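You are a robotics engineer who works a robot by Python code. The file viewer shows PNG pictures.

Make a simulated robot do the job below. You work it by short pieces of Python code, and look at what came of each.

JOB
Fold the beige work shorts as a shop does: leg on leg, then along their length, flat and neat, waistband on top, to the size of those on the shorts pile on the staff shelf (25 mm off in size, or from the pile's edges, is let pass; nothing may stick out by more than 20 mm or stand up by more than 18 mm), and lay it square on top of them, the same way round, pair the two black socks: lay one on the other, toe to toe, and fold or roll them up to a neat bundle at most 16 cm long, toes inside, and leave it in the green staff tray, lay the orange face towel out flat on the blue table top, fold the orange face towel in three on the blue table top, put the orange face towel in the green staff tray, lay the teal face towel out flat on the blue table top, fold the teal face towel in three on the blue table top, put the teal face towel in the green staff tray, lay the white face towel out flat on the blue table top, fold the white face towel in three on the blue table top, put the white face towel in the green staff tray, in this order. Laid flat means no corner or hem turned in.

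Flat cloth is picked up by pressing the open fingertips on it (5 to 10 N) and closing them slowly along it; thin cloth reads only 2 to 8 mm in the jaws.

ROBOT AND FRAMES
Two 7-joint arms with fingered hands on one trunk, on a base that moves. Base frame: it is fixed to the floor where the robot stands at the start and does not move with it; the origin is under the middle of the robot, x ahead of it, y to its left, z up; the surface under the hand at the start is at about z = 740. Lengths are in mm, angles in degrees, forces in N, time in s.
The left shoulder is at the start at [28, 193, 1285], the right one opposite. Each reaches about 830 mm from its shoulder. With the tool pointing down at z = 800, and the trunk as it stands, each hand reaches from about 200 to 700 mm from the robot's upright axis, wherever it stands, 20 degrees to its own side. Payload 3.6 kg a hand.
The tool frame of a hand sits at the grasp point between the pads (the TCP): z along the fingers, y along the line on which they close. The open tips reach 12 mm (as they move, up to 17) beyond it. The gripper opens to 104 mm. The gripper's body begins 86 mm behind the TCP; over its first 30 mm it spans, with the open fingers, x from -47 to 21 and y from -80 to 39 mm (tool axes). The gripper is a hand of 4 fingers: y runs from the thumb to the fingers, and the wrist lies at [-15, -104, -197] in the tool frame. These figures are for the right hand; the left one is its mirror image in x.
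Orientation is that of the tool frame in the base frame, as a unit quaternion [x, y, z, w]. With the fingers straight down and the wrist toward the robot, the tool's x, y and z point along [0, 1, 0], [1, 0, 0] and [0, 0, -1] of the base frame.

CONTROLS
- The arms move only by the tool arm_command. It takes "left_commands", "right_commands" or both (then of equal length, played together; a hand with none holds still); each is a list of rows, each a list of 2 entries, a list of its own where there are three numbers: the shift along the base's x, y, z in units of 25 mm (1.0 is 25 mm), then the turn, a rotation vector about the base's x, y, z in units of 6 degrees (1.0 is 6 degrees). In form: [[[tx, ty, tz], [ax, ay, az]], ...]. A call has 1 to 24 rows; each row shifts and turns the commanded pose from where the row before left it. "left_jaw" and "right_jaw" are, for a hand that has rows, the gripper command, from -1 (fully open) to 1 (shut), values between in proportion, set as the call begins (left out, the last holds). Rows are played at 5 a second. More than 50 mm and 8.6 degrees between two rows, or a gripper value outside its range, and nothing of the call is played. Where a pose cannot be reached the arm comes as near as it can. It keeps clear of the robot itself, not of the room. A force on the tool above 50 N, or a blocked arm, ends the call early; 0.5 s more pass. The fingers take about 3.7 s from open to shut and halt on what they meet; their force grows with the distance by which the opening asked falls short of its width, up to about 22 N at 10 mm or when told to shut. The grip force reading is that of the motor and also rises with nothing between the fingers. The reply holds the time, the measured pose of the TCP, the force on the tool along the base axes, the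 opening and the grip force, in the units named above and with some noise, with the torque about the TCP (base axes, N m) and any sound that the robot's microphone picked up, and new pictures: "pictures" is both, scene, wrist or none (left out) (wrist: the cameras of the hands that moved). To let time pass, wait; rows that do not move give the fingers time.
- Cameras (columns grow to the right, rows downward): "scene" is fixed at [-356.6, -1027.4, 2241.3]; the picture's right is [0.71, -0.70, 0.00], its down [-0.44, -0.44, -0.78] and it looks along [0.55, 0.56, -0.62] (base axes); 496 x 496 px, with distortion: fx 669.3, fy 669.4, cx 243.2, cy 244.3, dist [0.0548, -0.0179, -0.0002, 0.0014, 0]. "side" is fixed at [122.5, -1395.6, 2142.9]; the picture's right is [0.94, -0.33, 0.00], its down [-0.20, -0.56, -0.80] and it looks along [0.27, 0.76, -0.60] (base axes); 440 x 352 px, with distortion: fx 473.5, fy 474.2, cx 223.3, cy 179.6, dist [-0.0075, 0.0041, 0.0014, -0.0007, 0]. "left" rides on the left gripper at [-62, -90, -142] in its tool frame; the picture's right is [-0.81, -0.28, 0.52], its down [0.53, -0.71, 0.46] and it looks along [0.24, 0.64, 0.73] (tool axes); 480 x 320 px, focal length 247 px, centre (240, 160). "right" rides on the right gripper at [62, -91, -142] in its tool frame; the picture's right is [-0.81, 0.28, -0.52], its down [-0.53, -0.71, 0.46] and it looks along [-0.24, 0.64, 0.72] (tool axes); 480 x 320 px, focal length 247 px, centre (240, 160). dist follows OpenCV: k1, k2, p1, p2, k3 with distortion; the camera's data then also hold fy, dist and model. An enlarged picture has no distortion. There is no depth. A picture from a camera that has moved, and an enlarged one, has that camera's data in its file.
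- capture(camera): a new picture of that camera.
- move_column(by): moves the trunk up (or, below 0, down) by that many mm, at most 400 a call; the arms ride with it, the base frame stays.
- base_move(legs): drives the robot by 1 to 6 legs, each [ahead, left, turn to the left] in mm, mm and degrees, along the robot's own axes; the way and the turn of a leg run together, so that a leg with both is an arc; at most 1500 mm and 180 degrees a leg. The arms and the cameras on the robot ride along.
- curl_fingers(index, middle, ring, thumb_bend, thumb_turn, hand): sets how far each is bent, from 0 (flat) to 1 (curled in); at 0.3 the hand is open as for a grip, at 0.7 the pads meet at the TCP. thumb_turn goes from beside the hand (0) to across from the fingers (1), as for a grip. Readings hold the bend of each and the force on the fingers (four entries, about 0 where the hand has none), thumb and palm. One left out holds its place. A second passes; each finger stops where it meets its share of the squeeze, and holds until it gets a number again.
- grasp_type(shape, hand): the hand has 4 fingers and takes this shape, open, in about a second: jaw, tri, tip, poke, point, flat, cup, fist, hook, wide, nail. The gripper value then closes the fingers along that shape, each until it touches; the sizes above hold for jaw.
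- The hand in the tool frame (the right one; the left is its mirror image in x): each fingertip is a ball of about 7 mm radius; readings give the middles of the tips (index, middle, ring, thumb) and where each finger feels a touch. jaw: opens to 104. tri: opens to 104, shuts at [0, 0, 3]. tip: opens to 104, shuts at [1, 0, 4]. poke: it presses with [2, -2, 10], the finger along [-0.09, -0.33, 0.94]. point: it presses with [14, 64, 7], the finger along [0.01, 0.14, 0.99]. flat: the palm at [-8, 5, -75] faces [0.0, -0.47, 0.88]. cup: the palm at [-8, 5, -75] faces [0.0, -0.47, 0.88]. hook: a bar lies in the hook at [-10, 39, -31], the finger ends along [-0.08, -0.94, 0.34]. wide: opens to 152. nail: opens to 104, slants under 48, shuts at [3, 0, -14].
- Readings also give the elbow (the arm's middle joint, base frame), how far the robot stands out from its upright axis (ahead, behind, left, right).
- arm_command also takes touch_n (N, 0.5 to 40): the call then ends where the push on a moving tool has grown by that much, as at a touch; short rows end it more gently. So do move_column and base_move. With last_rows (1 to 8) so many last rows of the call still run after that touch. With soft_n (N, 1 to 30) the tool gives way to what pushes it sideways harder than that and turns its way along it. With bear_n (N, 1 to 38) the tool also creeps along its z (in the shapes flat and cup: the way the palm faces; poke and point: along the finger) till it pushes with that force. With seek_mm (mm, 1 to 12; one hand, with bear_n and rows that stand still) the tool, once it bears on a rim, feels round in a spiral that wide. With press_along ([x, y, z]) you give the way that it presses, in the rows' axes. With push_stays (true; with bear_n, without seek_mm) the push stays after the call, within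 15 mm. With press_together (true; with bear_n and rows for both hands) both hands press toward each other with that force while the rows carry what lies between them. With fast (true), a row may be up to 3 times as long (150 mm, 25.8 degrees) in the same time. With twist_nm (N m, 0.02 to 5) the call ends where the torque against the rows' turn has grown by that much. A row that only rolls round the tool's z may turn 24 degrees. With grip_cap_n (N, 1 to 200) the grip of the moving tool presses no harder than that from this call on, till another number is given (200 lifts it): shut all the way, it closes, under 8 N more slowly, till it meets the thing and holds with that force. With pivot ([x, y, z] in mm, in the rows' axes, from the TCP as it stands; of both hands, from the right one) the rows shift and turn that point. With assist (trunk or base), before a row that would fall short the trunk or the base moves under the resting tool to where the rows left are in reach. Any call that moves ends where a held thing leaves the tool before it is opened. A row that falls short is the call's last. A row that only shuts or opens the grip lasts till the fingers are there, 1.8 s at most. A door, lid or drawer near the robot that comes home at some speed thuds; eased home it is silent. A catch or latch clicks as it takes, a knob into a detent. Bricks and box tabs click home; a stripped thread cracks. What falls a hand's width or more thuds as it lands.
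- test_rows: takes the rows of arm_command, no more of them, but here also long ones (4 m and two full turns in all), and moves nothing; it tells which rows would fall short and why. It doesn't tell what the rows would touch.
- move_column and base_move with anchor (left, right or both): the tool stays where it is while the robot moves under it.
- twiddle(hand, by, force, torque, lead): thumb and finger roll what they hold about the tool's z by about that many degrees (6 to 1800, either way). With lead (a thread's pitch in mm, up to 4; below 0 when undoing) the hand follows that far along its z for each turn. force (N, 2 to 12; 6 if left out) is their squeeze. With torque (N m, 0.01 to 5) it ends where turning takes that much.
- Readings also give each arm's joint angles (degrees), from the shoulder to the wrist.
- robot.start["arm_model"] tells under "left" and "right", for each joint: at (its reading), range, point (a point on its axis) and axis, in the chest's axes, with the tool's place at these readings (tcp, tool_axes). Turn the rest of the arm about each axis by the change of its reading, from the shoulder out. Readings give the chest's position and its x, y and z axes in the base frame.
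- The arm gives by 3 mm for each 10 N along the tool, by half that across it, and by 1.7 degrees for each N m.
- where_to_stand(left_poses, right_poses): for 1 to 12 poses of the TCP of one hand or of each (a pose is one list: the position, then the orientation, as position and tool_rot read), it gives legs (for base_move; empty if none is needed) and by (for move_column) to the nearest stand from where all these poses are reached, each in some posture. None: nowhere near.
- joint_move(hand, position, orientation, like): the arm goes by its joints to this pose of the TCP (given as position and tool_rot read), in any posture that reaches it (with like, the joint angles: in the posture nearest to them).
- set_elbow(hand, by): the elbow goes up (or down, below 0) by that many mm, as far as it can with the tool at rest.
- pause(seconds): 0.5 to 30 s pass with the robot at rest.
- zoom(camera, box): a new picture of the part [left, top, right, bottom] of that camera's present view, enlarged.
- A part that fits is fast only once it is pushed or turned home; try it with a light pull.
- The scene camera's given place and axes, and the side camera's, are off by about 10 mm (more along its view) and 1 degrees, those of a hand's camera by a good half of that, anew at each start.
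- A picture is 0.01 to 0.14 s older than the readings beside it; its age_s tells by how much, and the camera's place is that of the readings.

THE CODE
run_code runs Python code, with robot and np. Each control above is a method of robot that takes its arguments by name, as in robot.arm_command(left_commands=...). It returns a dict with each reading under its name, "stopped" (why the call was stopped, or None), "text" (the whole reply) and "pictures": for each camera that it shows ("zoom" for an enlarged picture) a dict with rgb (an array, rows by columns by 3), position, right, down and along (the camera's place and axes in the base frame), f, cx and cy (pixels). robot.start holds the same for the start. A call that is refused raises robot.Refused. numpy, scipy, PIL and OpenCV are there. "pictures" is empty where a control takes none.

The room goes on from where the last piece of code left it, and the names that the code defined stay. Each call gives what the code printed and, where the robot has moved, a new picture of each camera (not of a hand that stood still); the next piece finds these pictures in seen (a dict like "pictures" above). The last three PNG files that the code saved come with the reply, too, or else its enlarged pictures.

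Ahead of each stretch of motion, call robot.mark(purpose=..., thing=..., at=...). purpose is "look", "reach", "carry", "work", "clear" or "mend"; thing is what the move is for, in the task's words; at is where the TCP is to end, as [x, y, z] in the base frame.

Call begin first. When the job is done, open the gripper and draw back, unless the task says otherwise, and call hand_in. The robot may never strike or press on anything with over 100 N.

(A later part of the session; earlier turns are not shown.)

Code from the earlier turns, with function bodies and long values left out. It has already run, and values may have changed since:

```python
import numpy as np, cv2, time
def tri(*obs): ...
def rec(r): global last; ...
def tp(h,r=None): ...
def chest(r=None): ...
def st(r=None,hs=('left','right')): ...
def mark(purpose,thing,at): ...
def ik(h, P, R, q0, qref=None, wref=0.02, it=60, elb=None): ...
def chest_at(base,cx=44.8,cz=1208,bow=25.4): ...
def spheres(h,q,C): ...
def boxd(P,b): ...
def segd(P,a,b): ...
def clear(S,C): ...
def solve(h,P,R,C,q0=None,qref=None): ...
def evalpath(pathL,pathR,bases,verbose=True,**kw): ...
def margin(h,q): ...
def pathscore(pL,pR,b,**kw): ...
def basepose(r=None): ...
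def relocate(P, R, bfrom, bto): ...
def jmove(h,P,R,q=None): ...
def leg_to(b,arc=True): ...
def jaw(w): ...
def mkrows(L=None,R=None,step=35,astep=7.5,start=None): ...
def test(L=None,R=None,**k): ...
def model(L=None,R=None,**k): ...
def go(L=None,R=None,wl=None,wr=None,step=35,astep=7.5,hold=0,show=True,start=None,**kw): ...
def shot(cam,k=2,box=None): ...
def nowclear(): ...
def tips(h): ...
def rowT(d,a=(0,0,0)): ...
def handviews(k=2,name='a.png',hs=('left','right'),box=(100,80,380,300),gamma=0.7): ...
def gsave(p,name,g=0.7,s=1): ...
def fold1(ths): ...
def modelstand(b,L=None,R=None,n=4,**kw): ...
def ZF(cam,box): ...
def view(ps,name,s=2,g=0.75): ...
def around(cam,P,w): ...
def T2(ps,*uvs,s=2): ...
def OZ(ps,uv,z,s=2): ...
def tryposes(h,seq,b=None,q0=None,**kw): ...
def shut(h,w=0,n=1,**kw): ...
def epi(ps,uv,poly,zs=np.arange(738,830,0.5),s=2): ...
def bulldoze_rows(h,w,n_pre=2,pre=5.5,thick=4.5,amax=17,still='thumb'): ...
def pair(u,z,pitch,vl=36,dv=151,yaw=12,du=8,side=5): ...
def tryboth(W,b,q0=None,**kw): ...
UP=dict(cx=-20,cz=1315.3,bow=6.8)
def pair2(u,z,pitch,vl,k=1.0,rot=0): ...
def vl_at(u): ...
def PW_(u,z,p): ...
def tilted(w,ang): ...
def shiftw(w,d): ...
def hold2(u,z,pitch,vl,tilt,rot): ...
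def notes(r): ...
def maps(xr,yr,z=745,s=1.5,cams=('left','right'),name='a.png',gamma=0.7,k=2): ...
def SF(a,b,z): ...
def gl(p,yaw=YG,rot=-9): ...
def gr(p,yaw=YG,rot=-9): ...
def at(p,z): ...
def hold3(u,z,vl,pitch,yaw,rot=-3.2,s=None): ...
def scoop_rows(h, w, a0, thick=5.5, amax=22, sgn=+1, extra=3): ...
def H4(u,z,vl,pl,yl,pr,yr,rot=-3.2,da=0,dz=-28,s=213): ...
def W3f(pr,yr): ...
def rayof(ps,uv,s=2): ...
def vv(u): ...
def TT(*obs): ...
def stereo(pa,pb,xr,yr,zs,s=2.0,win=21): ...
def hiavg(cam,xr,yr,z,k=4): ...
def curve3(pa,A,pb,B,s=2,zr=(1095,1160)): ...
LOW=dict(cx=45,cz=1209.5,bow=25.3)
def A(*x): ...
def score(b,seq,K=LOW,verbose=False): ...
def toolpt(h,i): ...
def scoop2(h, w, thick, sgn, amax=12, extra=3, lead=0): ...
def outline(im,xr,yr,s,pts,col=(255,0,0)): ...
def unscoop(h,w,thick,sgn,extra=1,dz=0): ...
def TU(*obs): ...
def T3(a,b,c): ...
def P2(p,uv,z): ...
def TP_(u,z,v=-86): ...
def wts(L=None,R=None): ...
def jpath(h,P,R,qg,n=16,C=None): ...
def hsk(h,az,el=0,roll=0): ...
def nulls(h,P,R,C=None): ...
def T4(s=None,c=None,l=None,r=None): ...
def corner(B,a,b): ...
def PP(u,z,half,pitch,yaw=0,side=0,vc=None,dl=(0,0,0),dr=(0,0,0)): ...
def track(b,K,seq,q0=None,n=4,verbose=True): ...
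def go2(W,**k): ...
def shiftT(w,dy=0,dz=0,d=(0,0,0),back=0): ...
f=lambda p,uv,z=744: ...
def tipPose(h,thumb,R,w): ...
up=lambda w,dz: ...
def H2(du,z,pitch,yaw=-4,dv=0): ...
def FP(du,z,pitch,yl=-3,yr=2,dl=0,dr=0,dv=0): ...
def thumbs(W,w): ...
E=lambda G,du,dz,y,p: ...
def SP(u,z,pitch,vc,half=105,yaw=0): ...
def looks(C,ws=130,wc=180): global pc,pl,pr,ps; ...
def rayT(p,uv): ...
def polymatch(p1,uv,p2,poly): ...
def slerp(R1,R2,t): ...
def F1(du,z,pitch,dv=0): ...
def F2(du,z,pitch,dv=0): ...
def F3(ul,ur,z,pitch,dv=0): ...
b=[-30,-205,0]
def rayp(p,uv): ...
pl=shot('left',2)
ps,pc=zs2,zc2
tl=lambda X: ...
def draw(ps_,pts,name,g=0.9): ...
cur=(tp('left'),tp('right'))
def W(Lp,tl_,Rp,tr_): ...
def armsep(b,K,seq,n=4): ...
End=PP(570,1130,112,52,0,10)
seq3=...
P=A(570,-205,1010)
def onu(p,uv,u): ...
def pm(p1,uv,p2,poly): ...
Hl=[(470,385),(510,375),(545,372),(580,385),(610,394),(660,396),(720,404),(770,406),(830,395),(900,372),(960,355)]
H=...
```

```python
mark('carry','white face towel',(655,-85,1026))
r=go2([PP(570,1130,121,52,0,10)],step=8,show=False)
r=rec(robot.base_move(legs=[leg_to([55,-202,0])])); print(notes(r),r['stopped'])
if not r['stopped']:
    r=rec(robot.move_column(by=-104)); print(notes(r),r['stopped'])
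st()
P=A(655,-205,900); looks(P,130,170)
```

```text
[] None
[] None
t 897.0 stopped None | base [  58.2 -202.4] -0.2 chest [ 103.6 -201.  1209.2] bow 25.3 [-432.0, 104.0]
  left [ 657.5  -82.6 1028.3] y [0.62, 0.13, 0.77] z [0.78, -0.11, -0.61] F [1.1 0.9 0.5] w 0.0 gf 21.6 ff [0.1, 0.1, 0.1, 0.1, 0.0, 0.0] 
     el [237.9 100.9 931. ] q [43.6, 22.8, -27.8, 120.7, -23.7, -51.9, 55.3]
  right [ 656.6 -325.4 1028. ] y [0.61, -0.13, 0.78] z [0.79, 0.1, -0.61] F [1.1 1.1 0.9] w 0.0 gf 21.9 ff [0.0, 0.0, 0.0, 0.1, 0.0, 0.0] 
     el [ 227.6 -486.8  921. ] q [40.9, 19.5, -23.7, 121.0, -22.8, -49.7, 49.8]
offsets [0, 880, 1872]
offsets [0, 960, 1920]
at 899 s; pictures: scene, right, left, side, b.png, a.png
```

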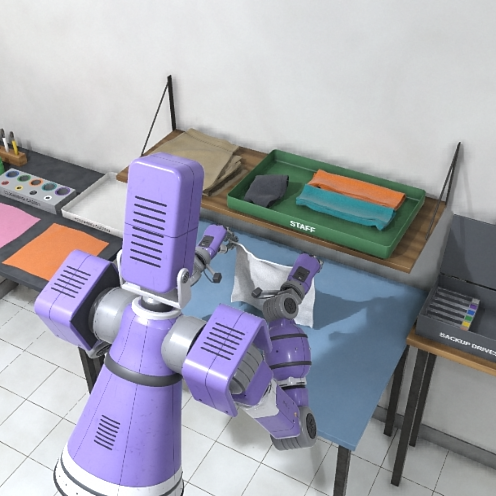

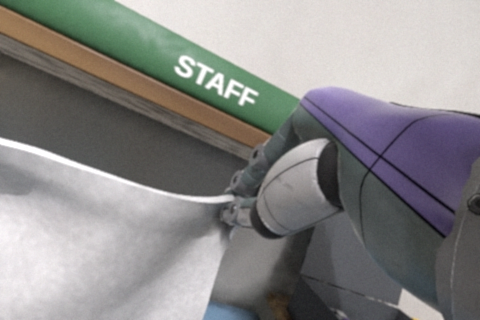

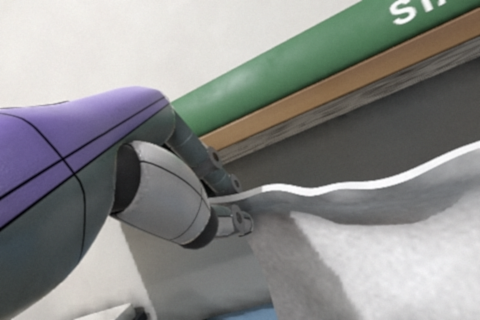

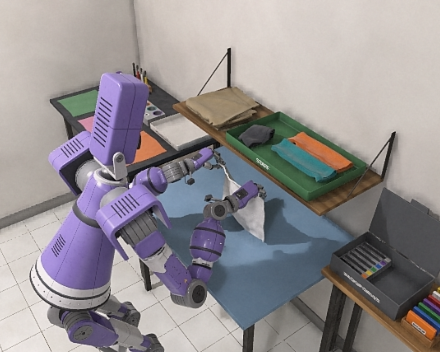

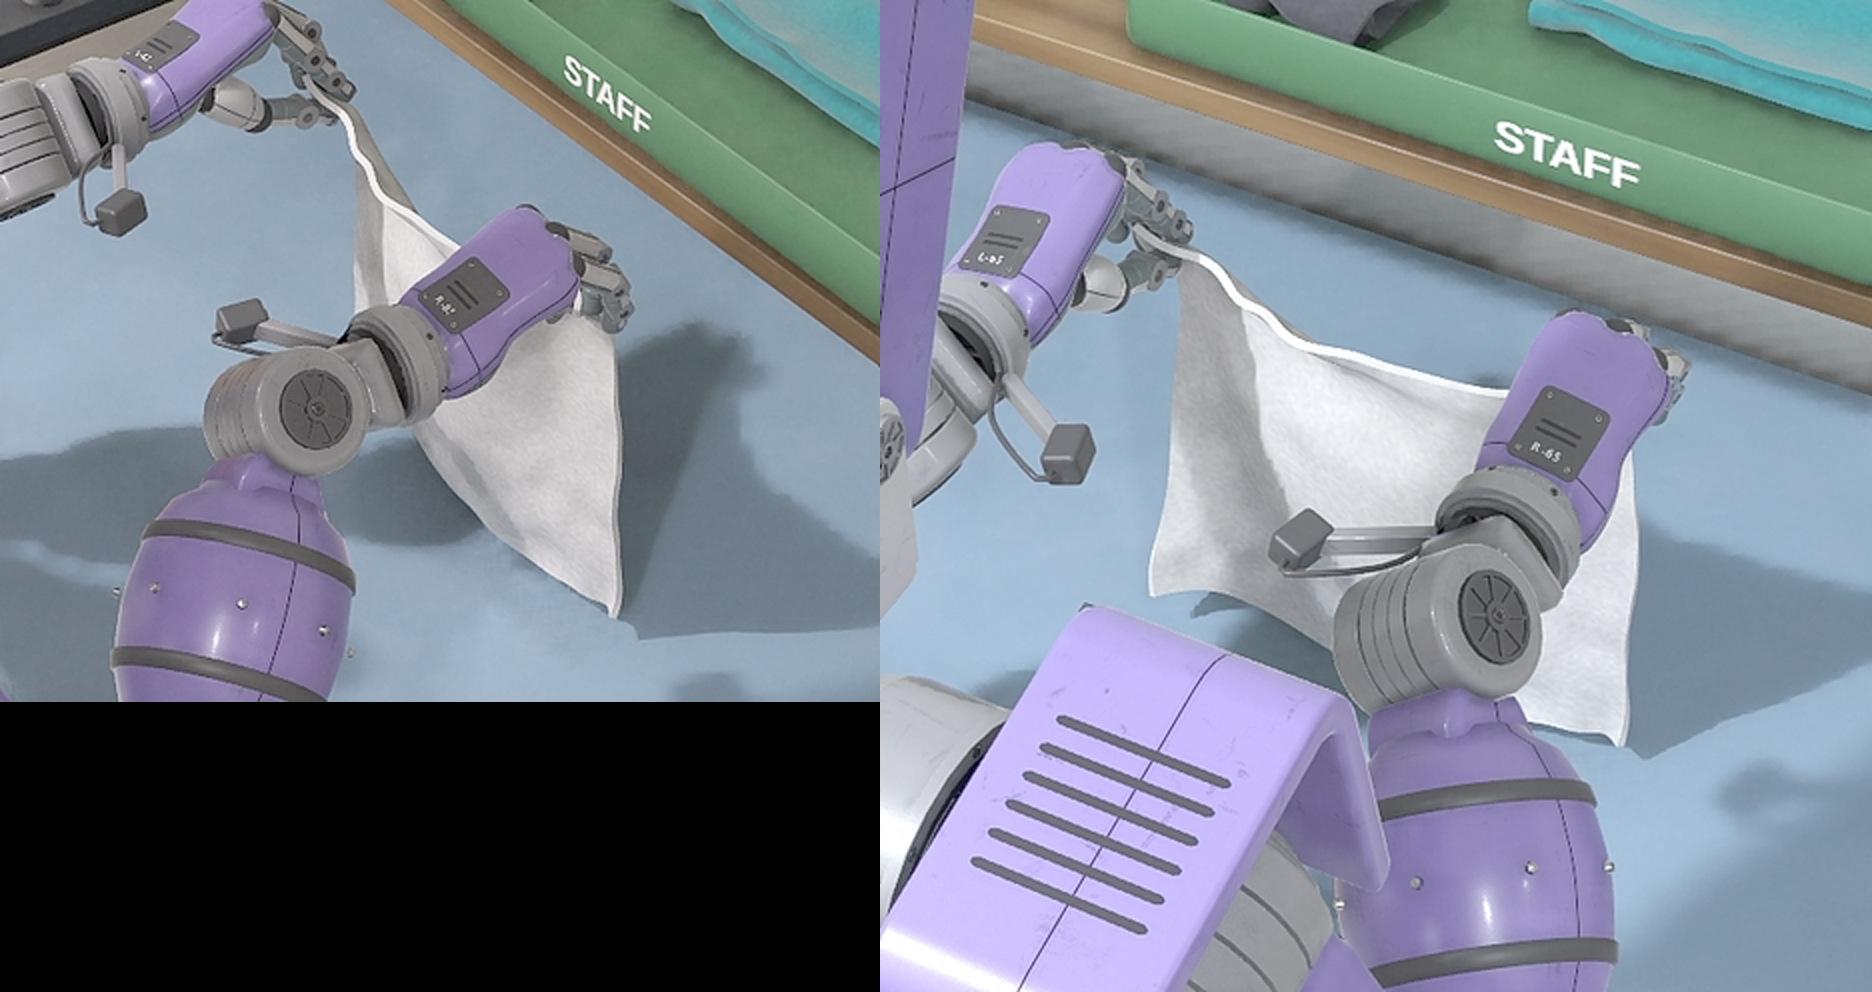

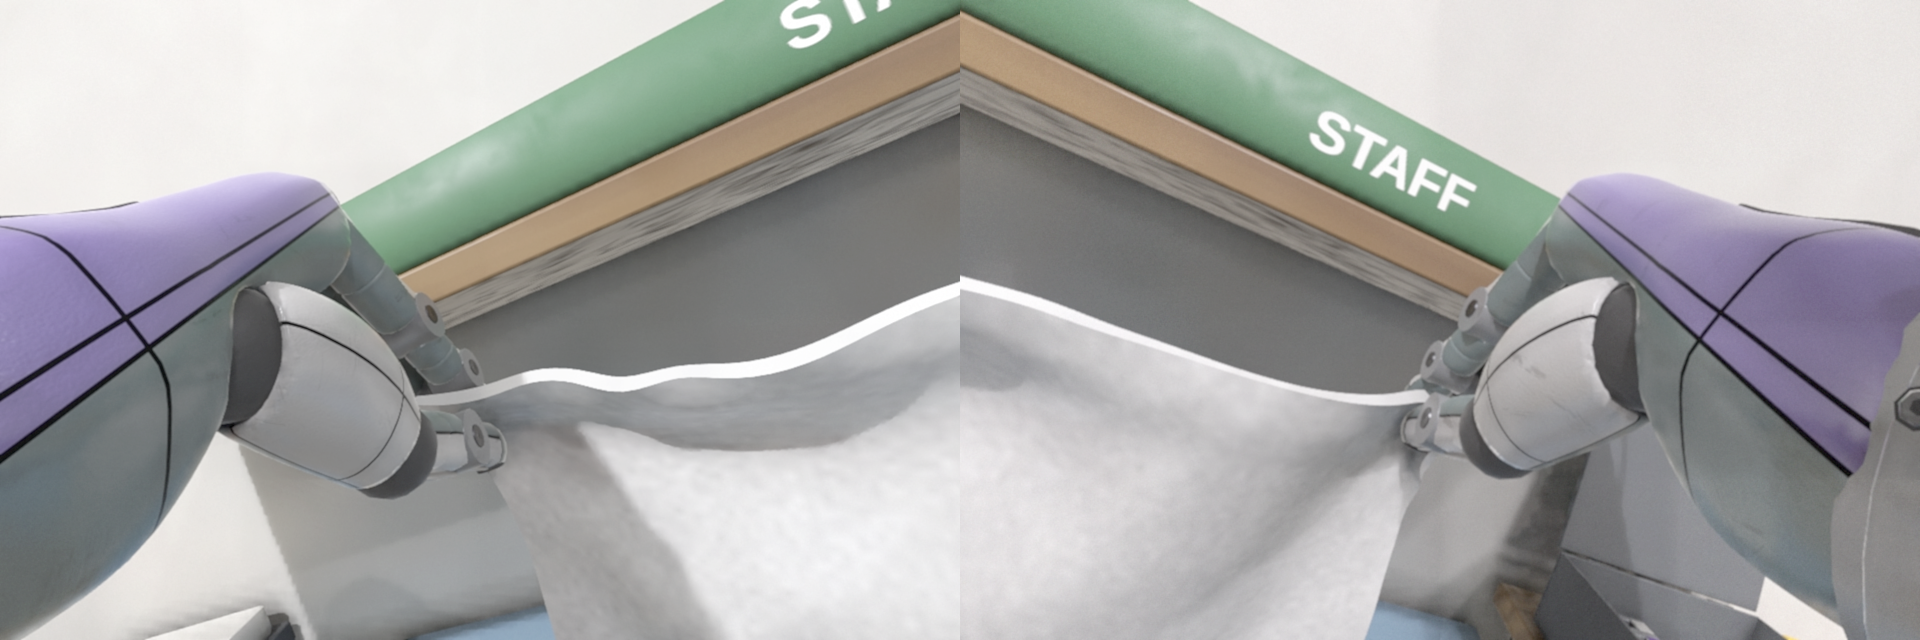

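```python
zs2=around('side',A(660,-330,780),50); zc2=around('scene',A(660,-330,780),60); zc3=around('scene',A(660,-100,780),70)
view([zs2,zc2],'b.png',2,0.9); view([zc3],'a.png',2,0.9)
print(T4(s=(612,616),c=(742,745)))
for u in (640,655,670): print(u,np.round(onu(pc,(270,596),u)),np.round(onu(ps,(500,540),u)),np.round(onu(ps,(440,470),u)))
```

```text
offsets [0, 880, 1872]
offsets [0, 992]
(array([ 687.6, -332.7,  757.2]), array([1.5, 1.5]))
640 [640. -76. 789.] [ 640. -280.  810.] [ 640. -221.  825.]
655 [655. -67. 772.] [ 655. -263.  789.] [ 655. -202.  803.]
670 [670. -58. 755.] [ 670. -245.  767.] [ 670. -183.  782.]
at 899 s; pictures: b.png, a.png
```

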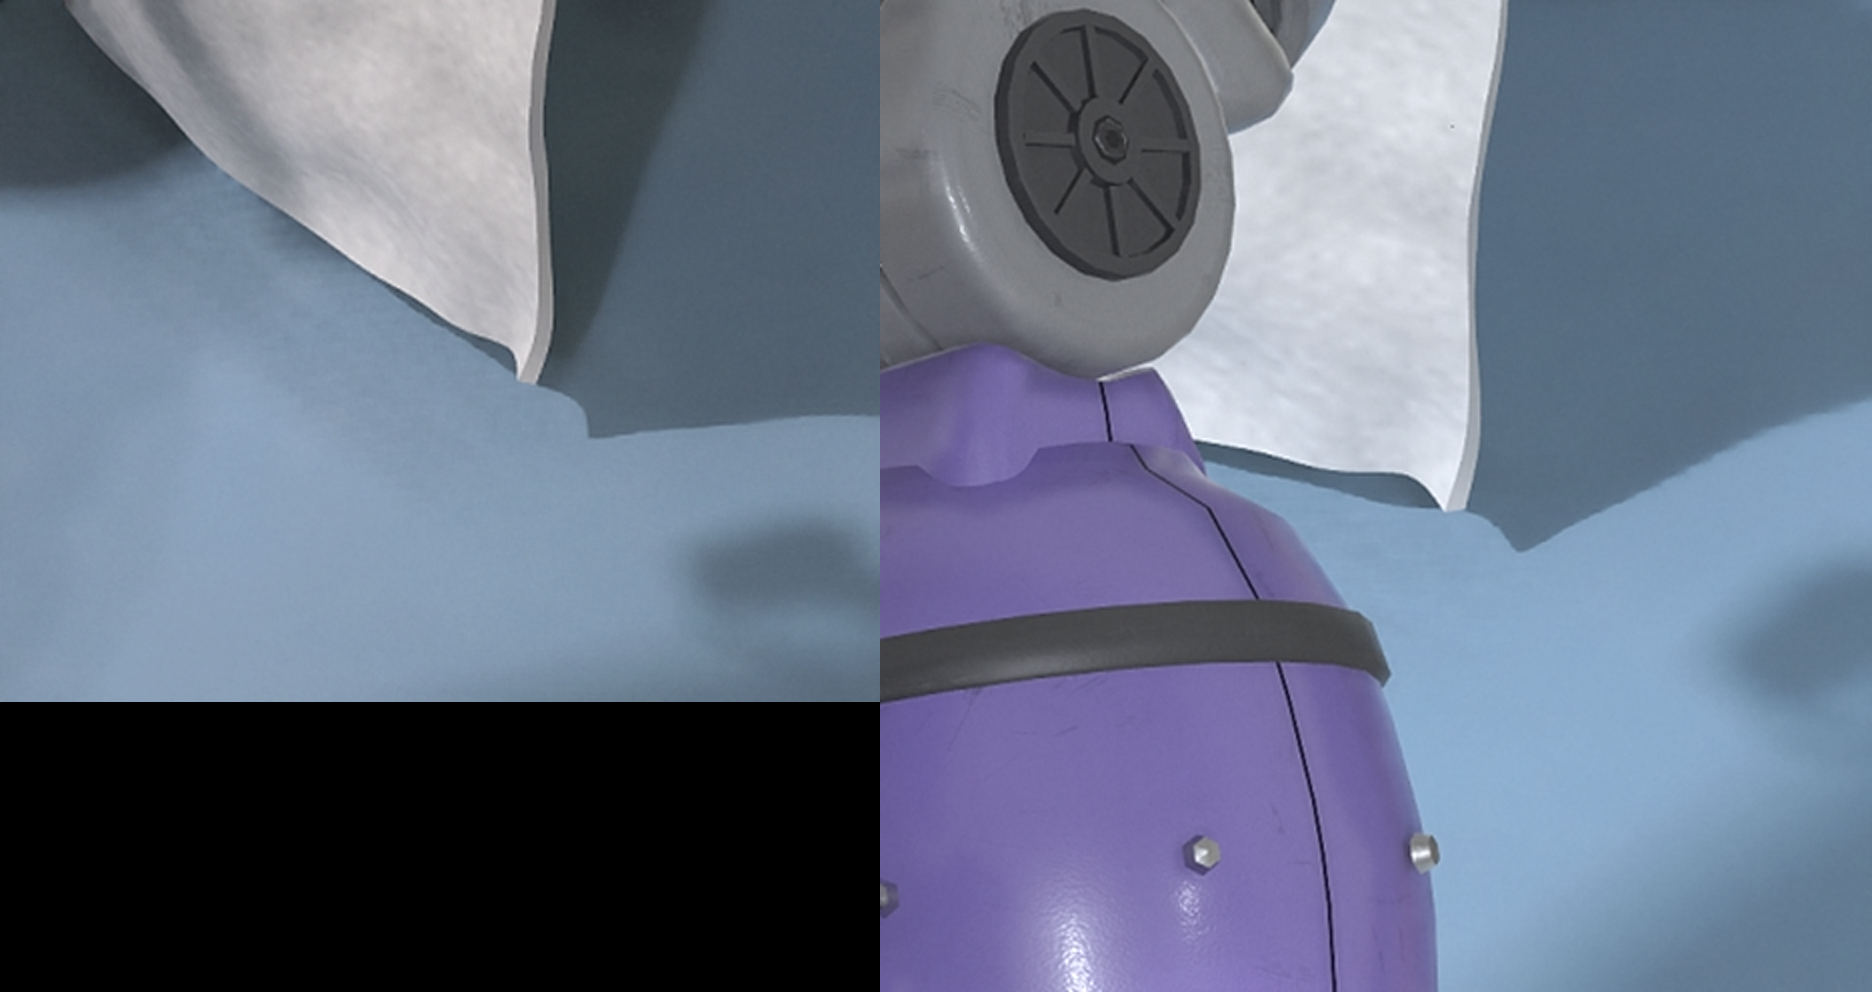

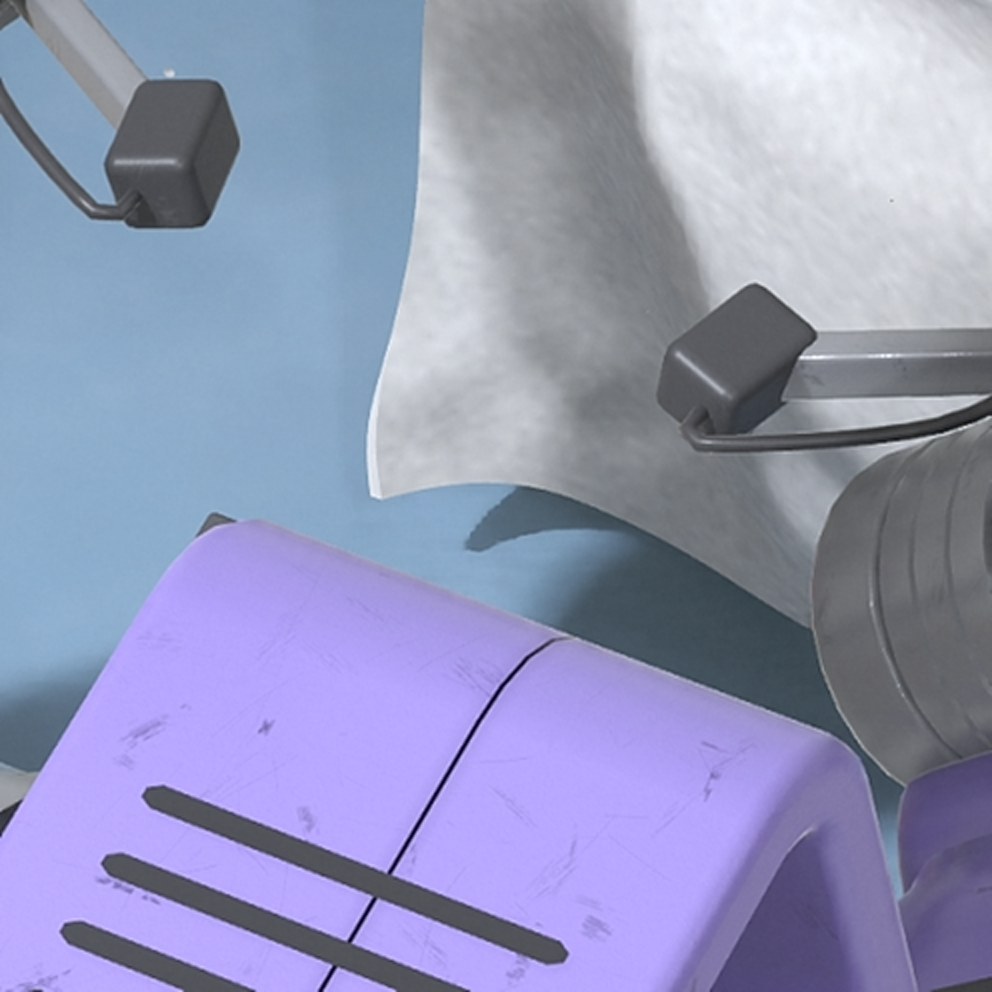

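```python
VC=-204
mark('work','white face towel',(427,-81,765))
r=go2([PP(678,1022,123,52,0,10),PP(666,1008,123,52,0,10),PP(632,991,123,49,-2,10),PP(560,915,123,41,-10,9)],step=[14,12,16,24],astep=5)
P=A(640,-205,780); looks(P,130,170)
```

```text
t 901.1 stopped None | base [  58.2 -202.4] -0.2 chest [ 103.6 -201.1 1209.2] bow 25.3 [-432.0, 104.0]
  left [560.1 -81.3 913.4] y [0.74, -0.02, 0.67] z [0.65, -0.23, -0.72] F [1.2 1.3 0.2] w 0.0 gf 22.1 ff [0.1, 0.0, 0.1, 0.1, 0.1, 0.0] 
     el [134.  157.7 935. ] q [22.3, 34.7, -27.0, 127.1, -22.5, -38.7, 60.3]
  right [ 559.7 -327.2  913. ] y [0.75, 0.02, 0.67] z [0.64, 0.24, -0.73] F [1.3 0.8 0.4] w 0.0 gf 22.1 ff [0.1, 0.0, 0.1, 0.0, 0.0, 0.0] 
     el [ 123.6 -553.3  931. ] q [20.0, 32.8, -22.7, 127.1, -17.0, -36.3, 54.0]
offsets [0, 880, 1872]
offsets [0, 960, 1920]
at 902 s; pictures: scene, right, left, side, b.png, a.png
```

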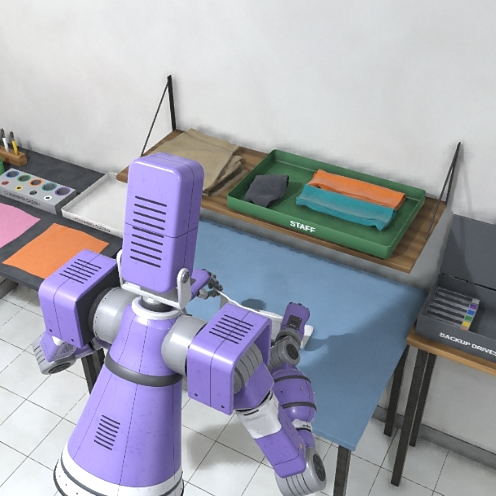

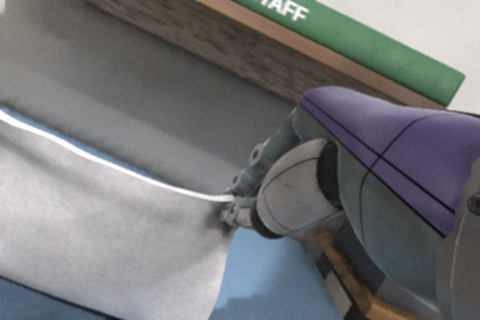

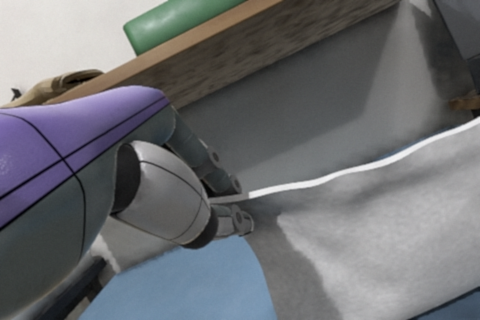

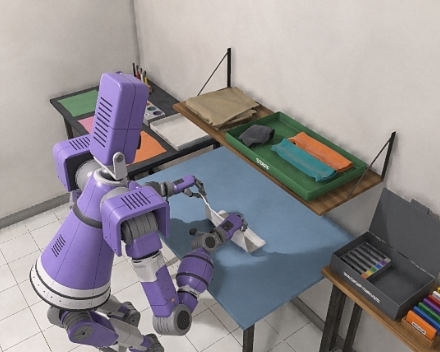

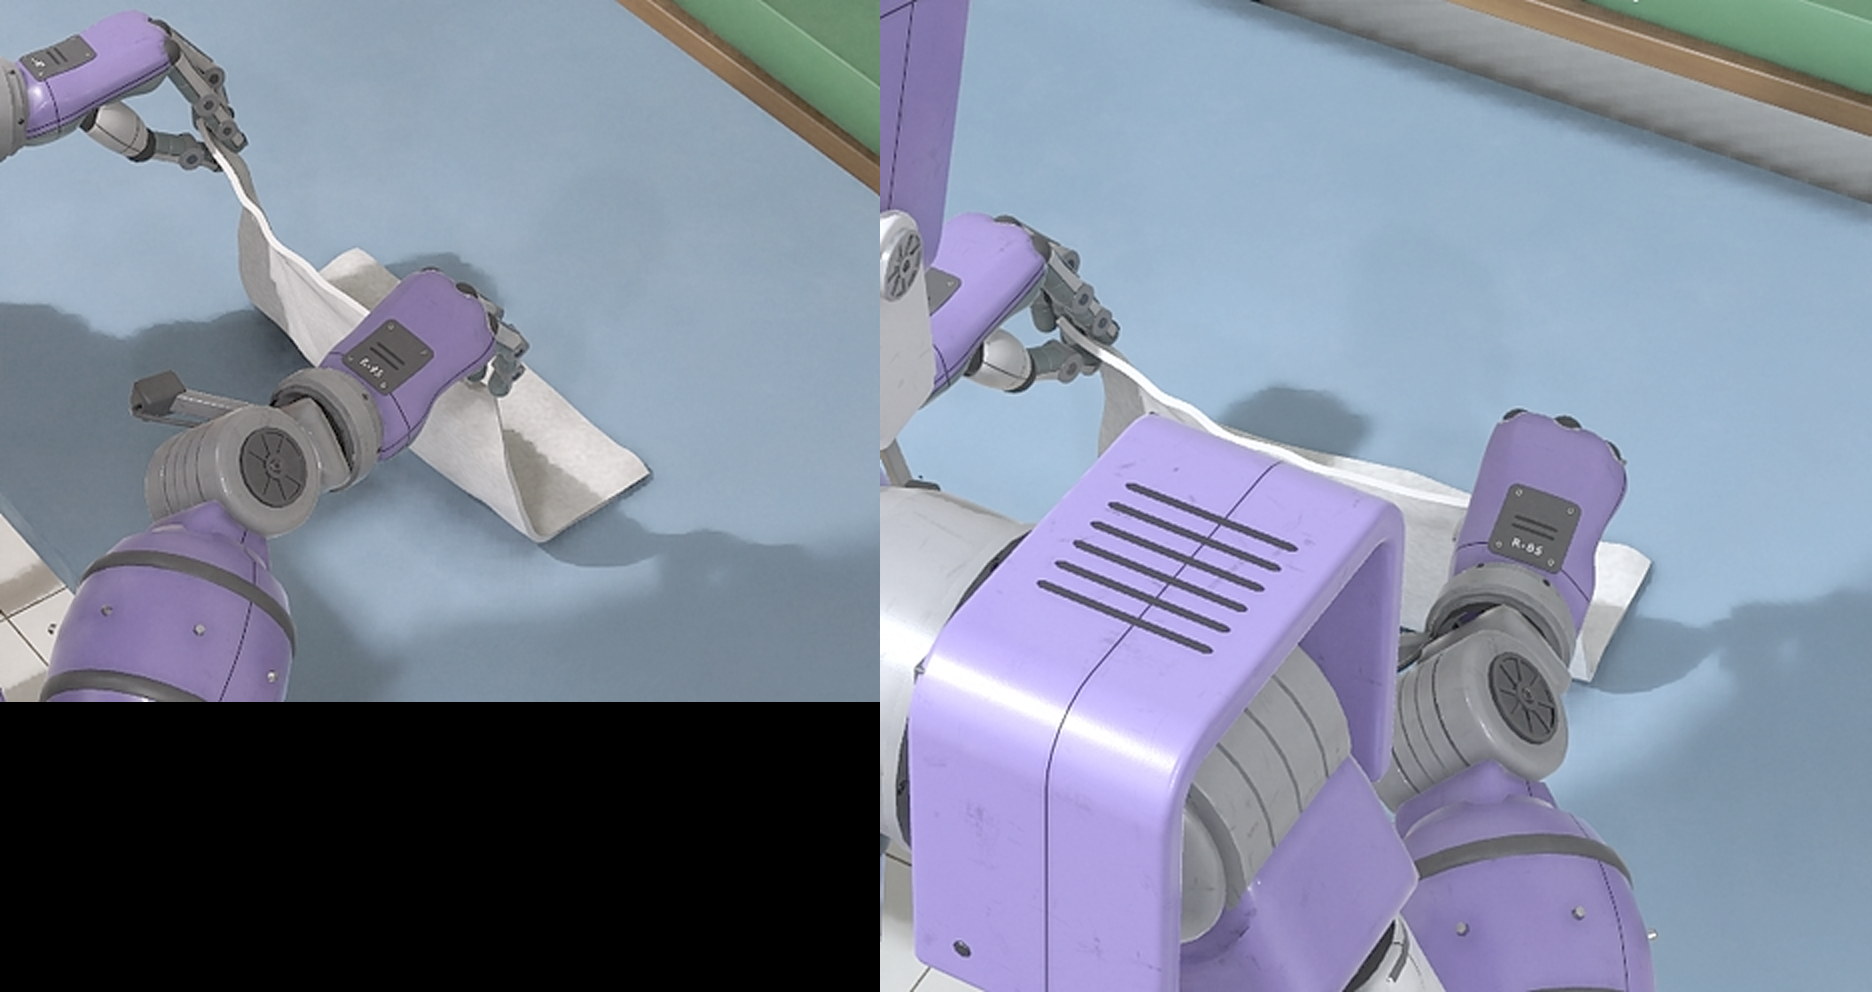

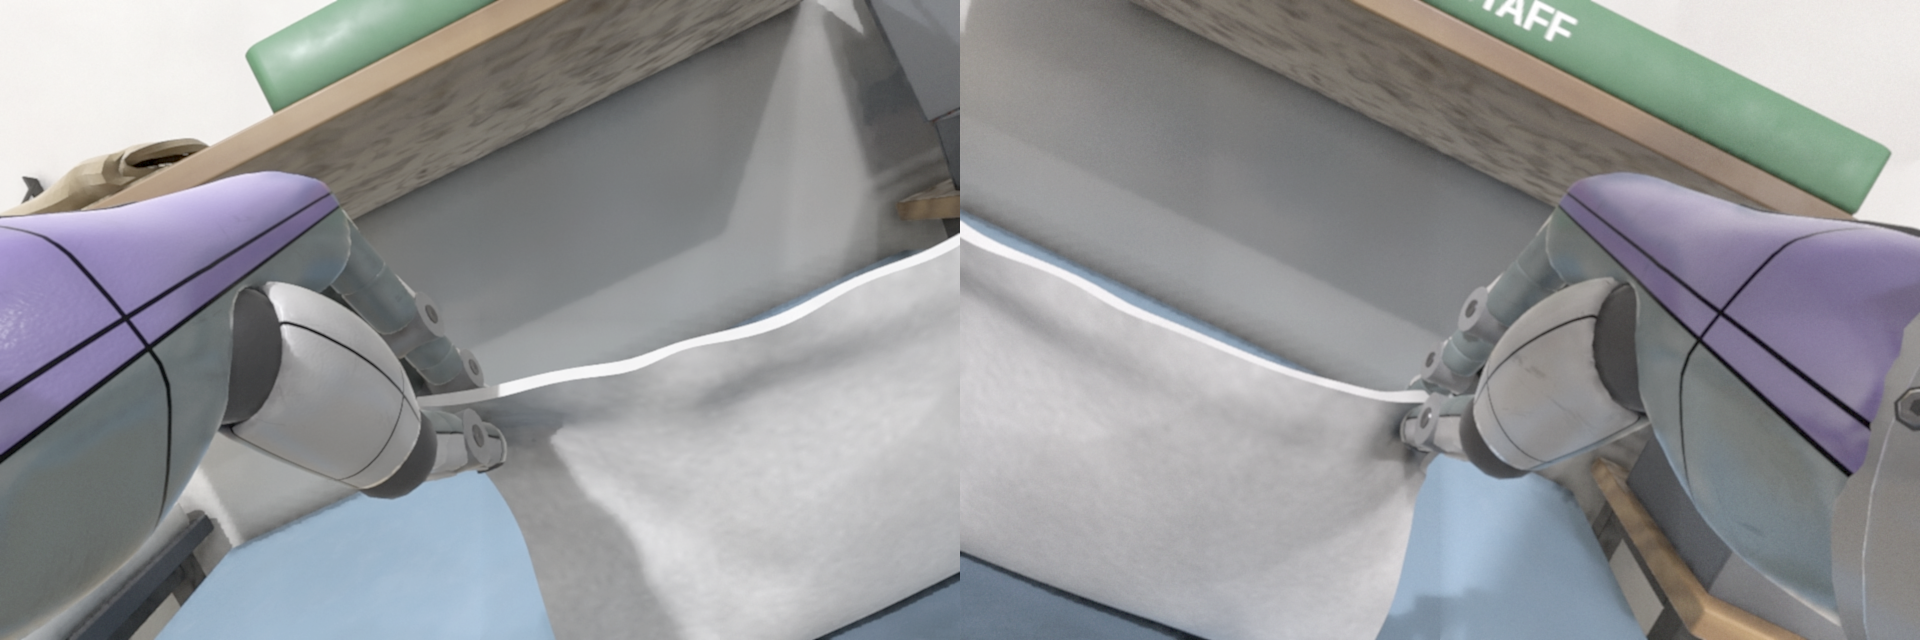

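```python
print(P2(ps,(358,250),744),P2(ps,(650,470),744))
view([around('side',A(680,-75,745),40),around('side',A(680,-335,745),40)],'a.png',2,1.0)
```

```text
[682. -58. 744.] [ 702. -334.  744.]
offsets [0, 880, 1760]
at 902 s; pictures: a.png
```

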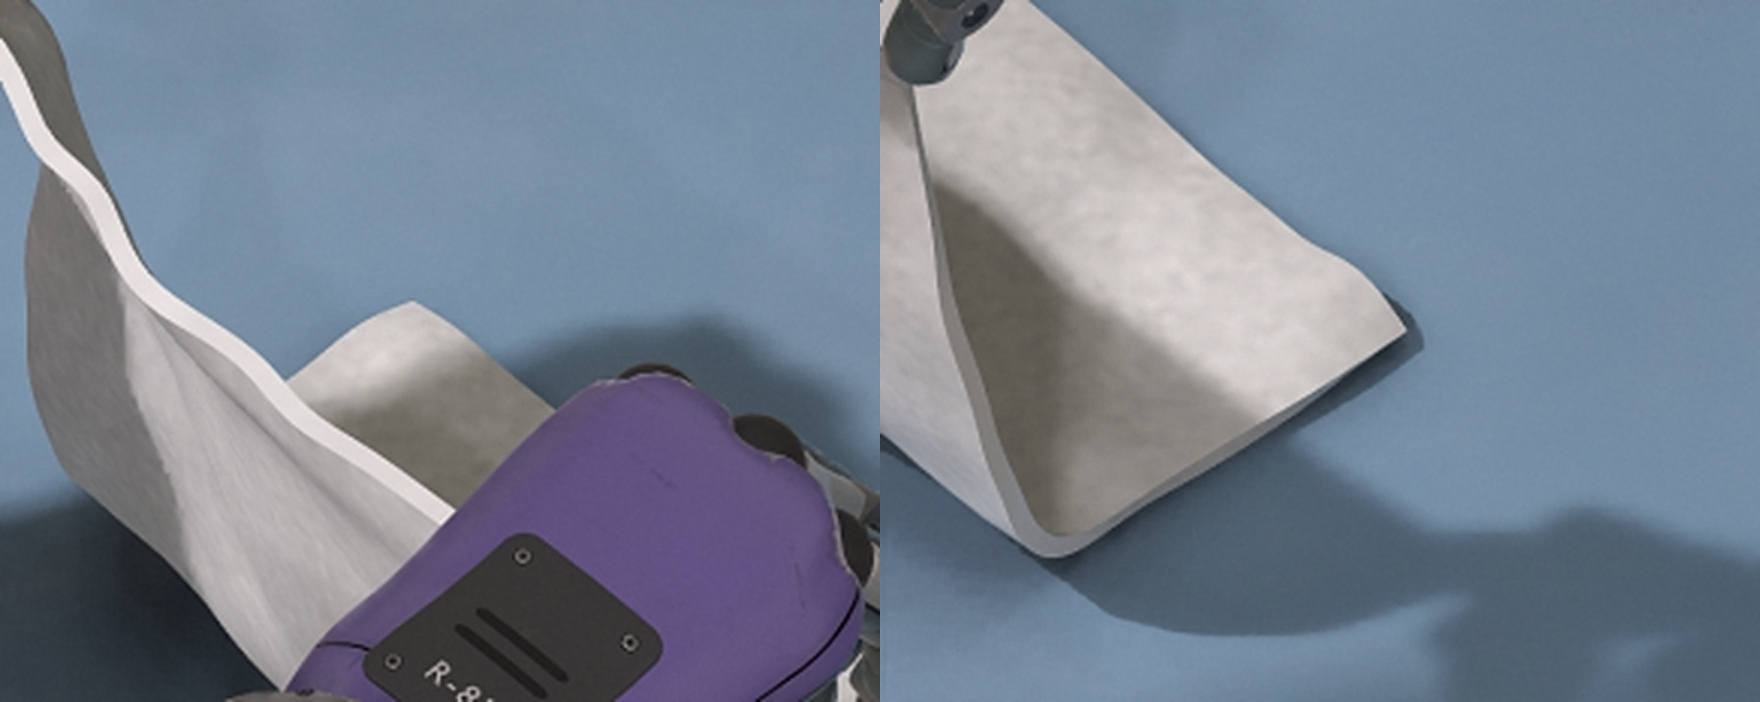

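```python
Wl=[PP(476,833,123,37,-18,7),PP(438,791,123,34,-22,7,dr=(2,0,0)),PP(414,766,123,30,-22,6,dr=(3,0,0))]
b=[58,-202,0]; print(score(b,Wl,LOW))
r=go2(Wl,step=[26,18,11],astep=5)
P=A(545,-205,745); looks(P,130,170)
```

```text
{'e': 0, 'env': 59, 'body': 77, 'jm': 19, 'arms': 188}
t 904.3 stopped None | base [  58.2 -202.4] -0.2 chest [ 103.8 -200.7 1208.6] bow 25.3 [-432.0, 104.0]
  left [413.8 -81.3 765.1] y [0.8, -0.27, 0.53] z [0.46, -0.28, -0.84] F [1.1 0.5 0.1] w 0.0 gf 22.3 ff [0.0, 0.0, 0.0, 0.0, 0.1, 0.0] 
     el [ 17.9 171.3 965. ] q [-4.5, 37.3, -23.1, 120.6, -35.7, -14.0, 62.4]
  right [ 417.7 -326.5  766.4] y [0.8, 0.27, 0.53] z [0.47, 0.28, -0.84] F [1.1 0.2 0.2] w 0.0 gf 22.1 ff [0.0, 0.0, 0.0, 0.1, 0.1, 0.1] 
     el [  12.  -566.2  963. ] q [-5.6, 35.3, -19.9, 120.3, -26.8, -11.9, 52.4]
offsets [0, 880, 1872]
offsets [0, 960, 1920]
at 904 s; pictures: scene, right, left, side, b.png, a.png
```

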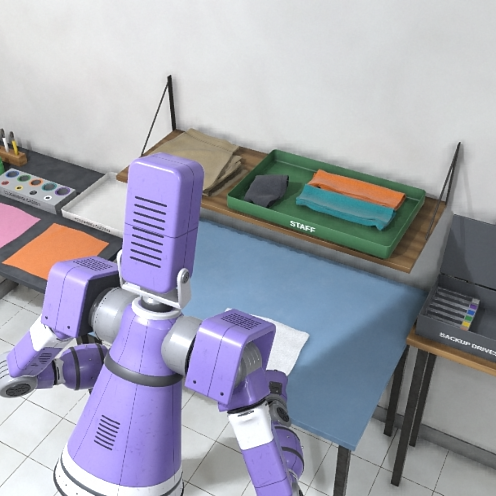

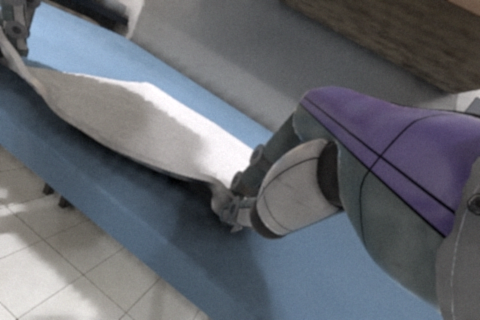

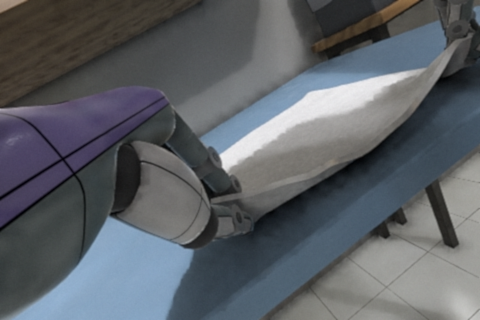

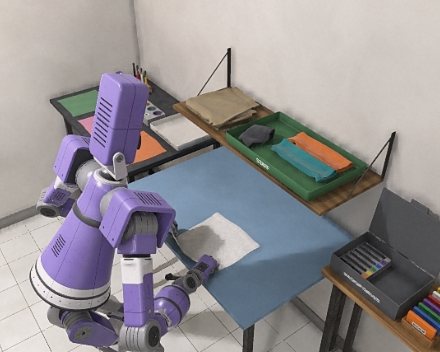

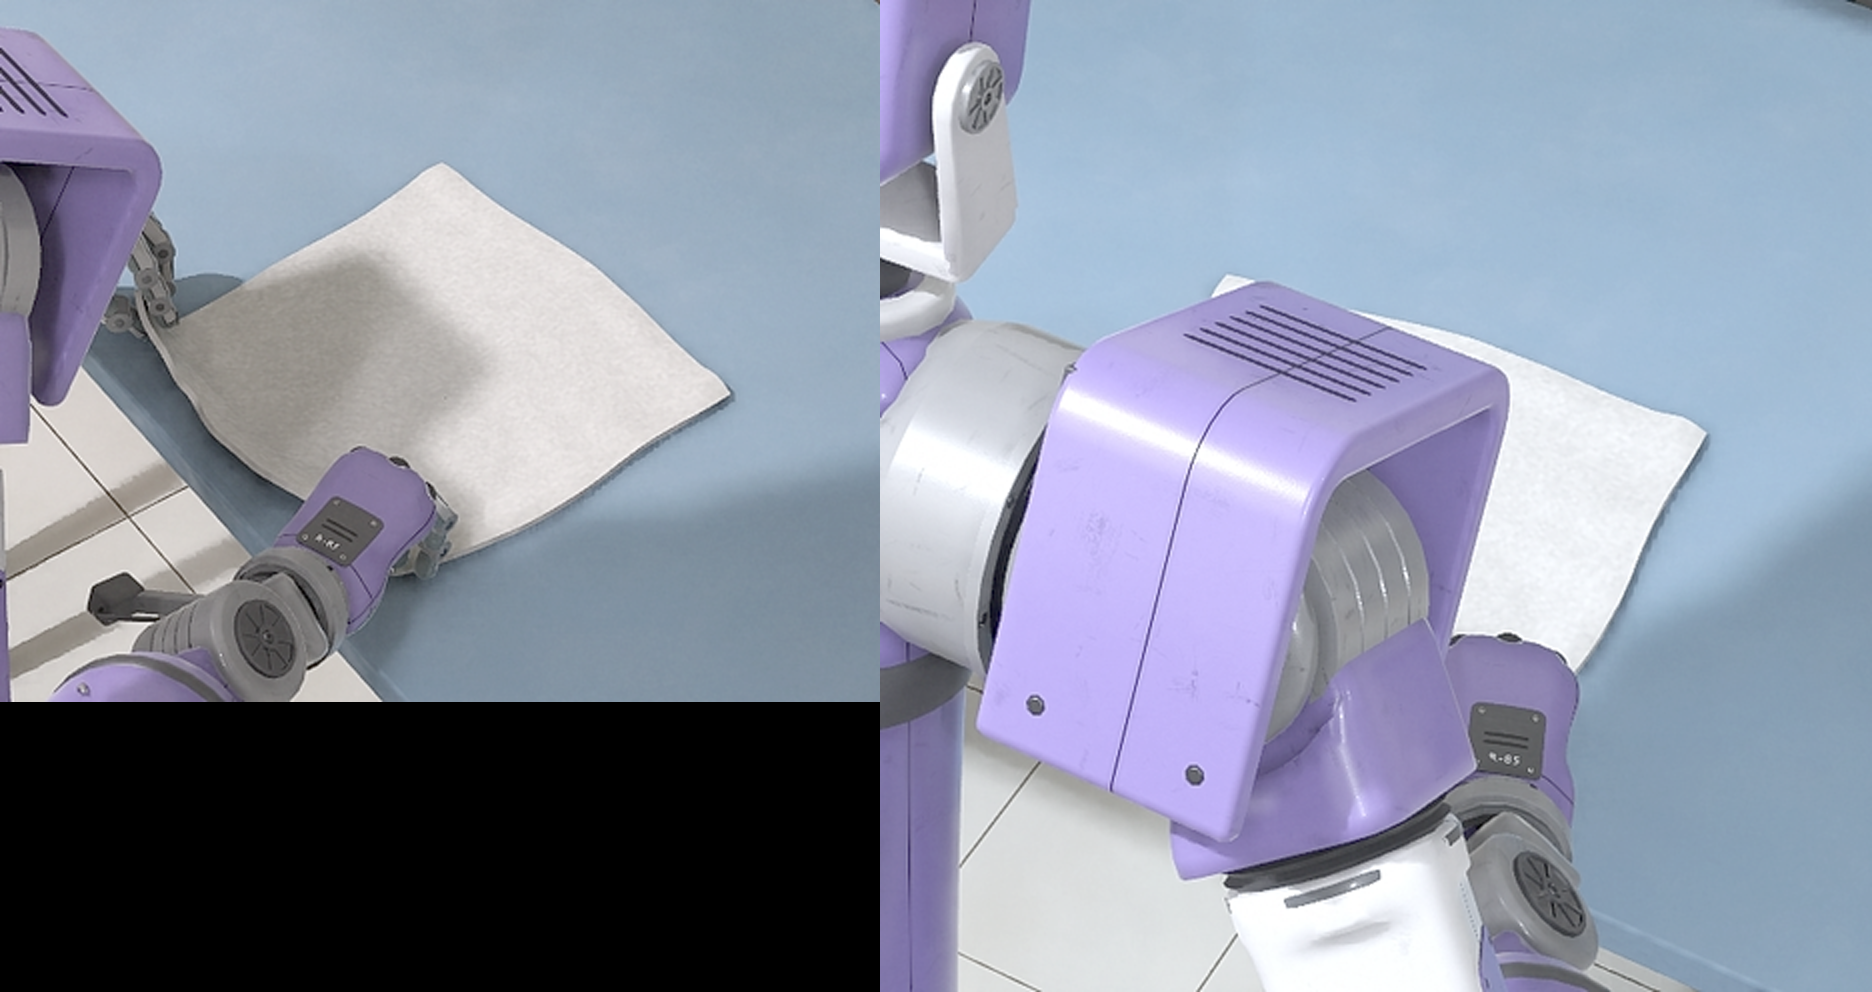

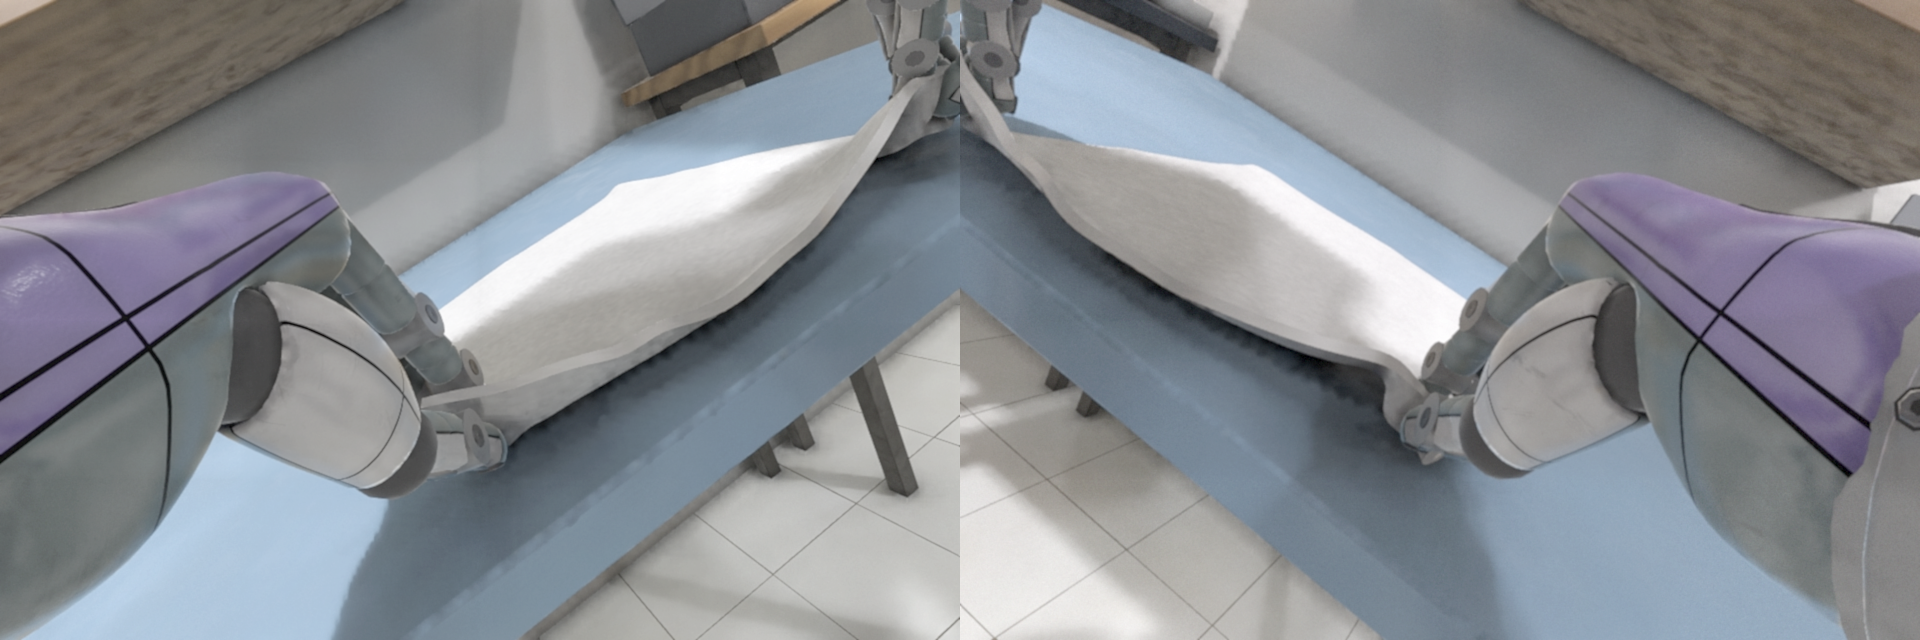

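```python
print(P2(ps,(442,163),744),P2(ps,(731,394),744),P2(ps,(595,265),744))
W0=Wl[-1]
mark('clear','white face towel',(405,-85,795))
W1=shiftT(W0,dy=7,d=(0,0,1))
r=go2([W1],wl=24,wr=24,step=2.5,hold=1,show=False)
W2=shiftT(W1,back=30,d=(0,0,2))
W3=PP(400,797,116,14,-12,3)
r=go2([W2,W3],wl=34,wr=34,step=[10,14],astep=5)
r=rec(robot.pause(seconds=1.5))
looks(P,130,170)
```

```text
[653. -54. 744.] [ 668. -336.  744.] [ 673. -194.  744.]
t 907.7 stopped None | base [  58.2 -202.4] -0.2 chest [ 103.6 -200.8 1209.7] bow 25.3 [-432.0, 104.0]
  left [400.1 -88.1 796.7] y [0.95, -0.19, 0.24] z [0.23, -0.1, -0.97] F [0.4 0.1 0.3] w 33.1 gf 0.0 ff [0.0, 0.1, 0.0, 0.0, 0.0, 0.0] 
     el [ 73.4 188.8 962. ] q [8.4, 42.3, -36.2, 136.5, -14.8, -56.3, 51.4]
  right [ 400.2 -320.5  796.3] y [0.95, 0.18, 0.25] z [0.23, 0.09, -0.97] F [ 0.5 -0.3 -0.1] w 34.8 gf 0.1 ff [0.0, 0.1, 0.0, 0.1, 0.0, 0.0] 
     el [  55.7 -580.6  958. ] q [4.5, 39.5, -31.1, 136.6, -13.2, -54.7, 46.4]
offsets [0, 880, 1872]
offsets [0, 960, 1920]
at 909 s; pictures: scene, right, left, side, b.png, a.png
```

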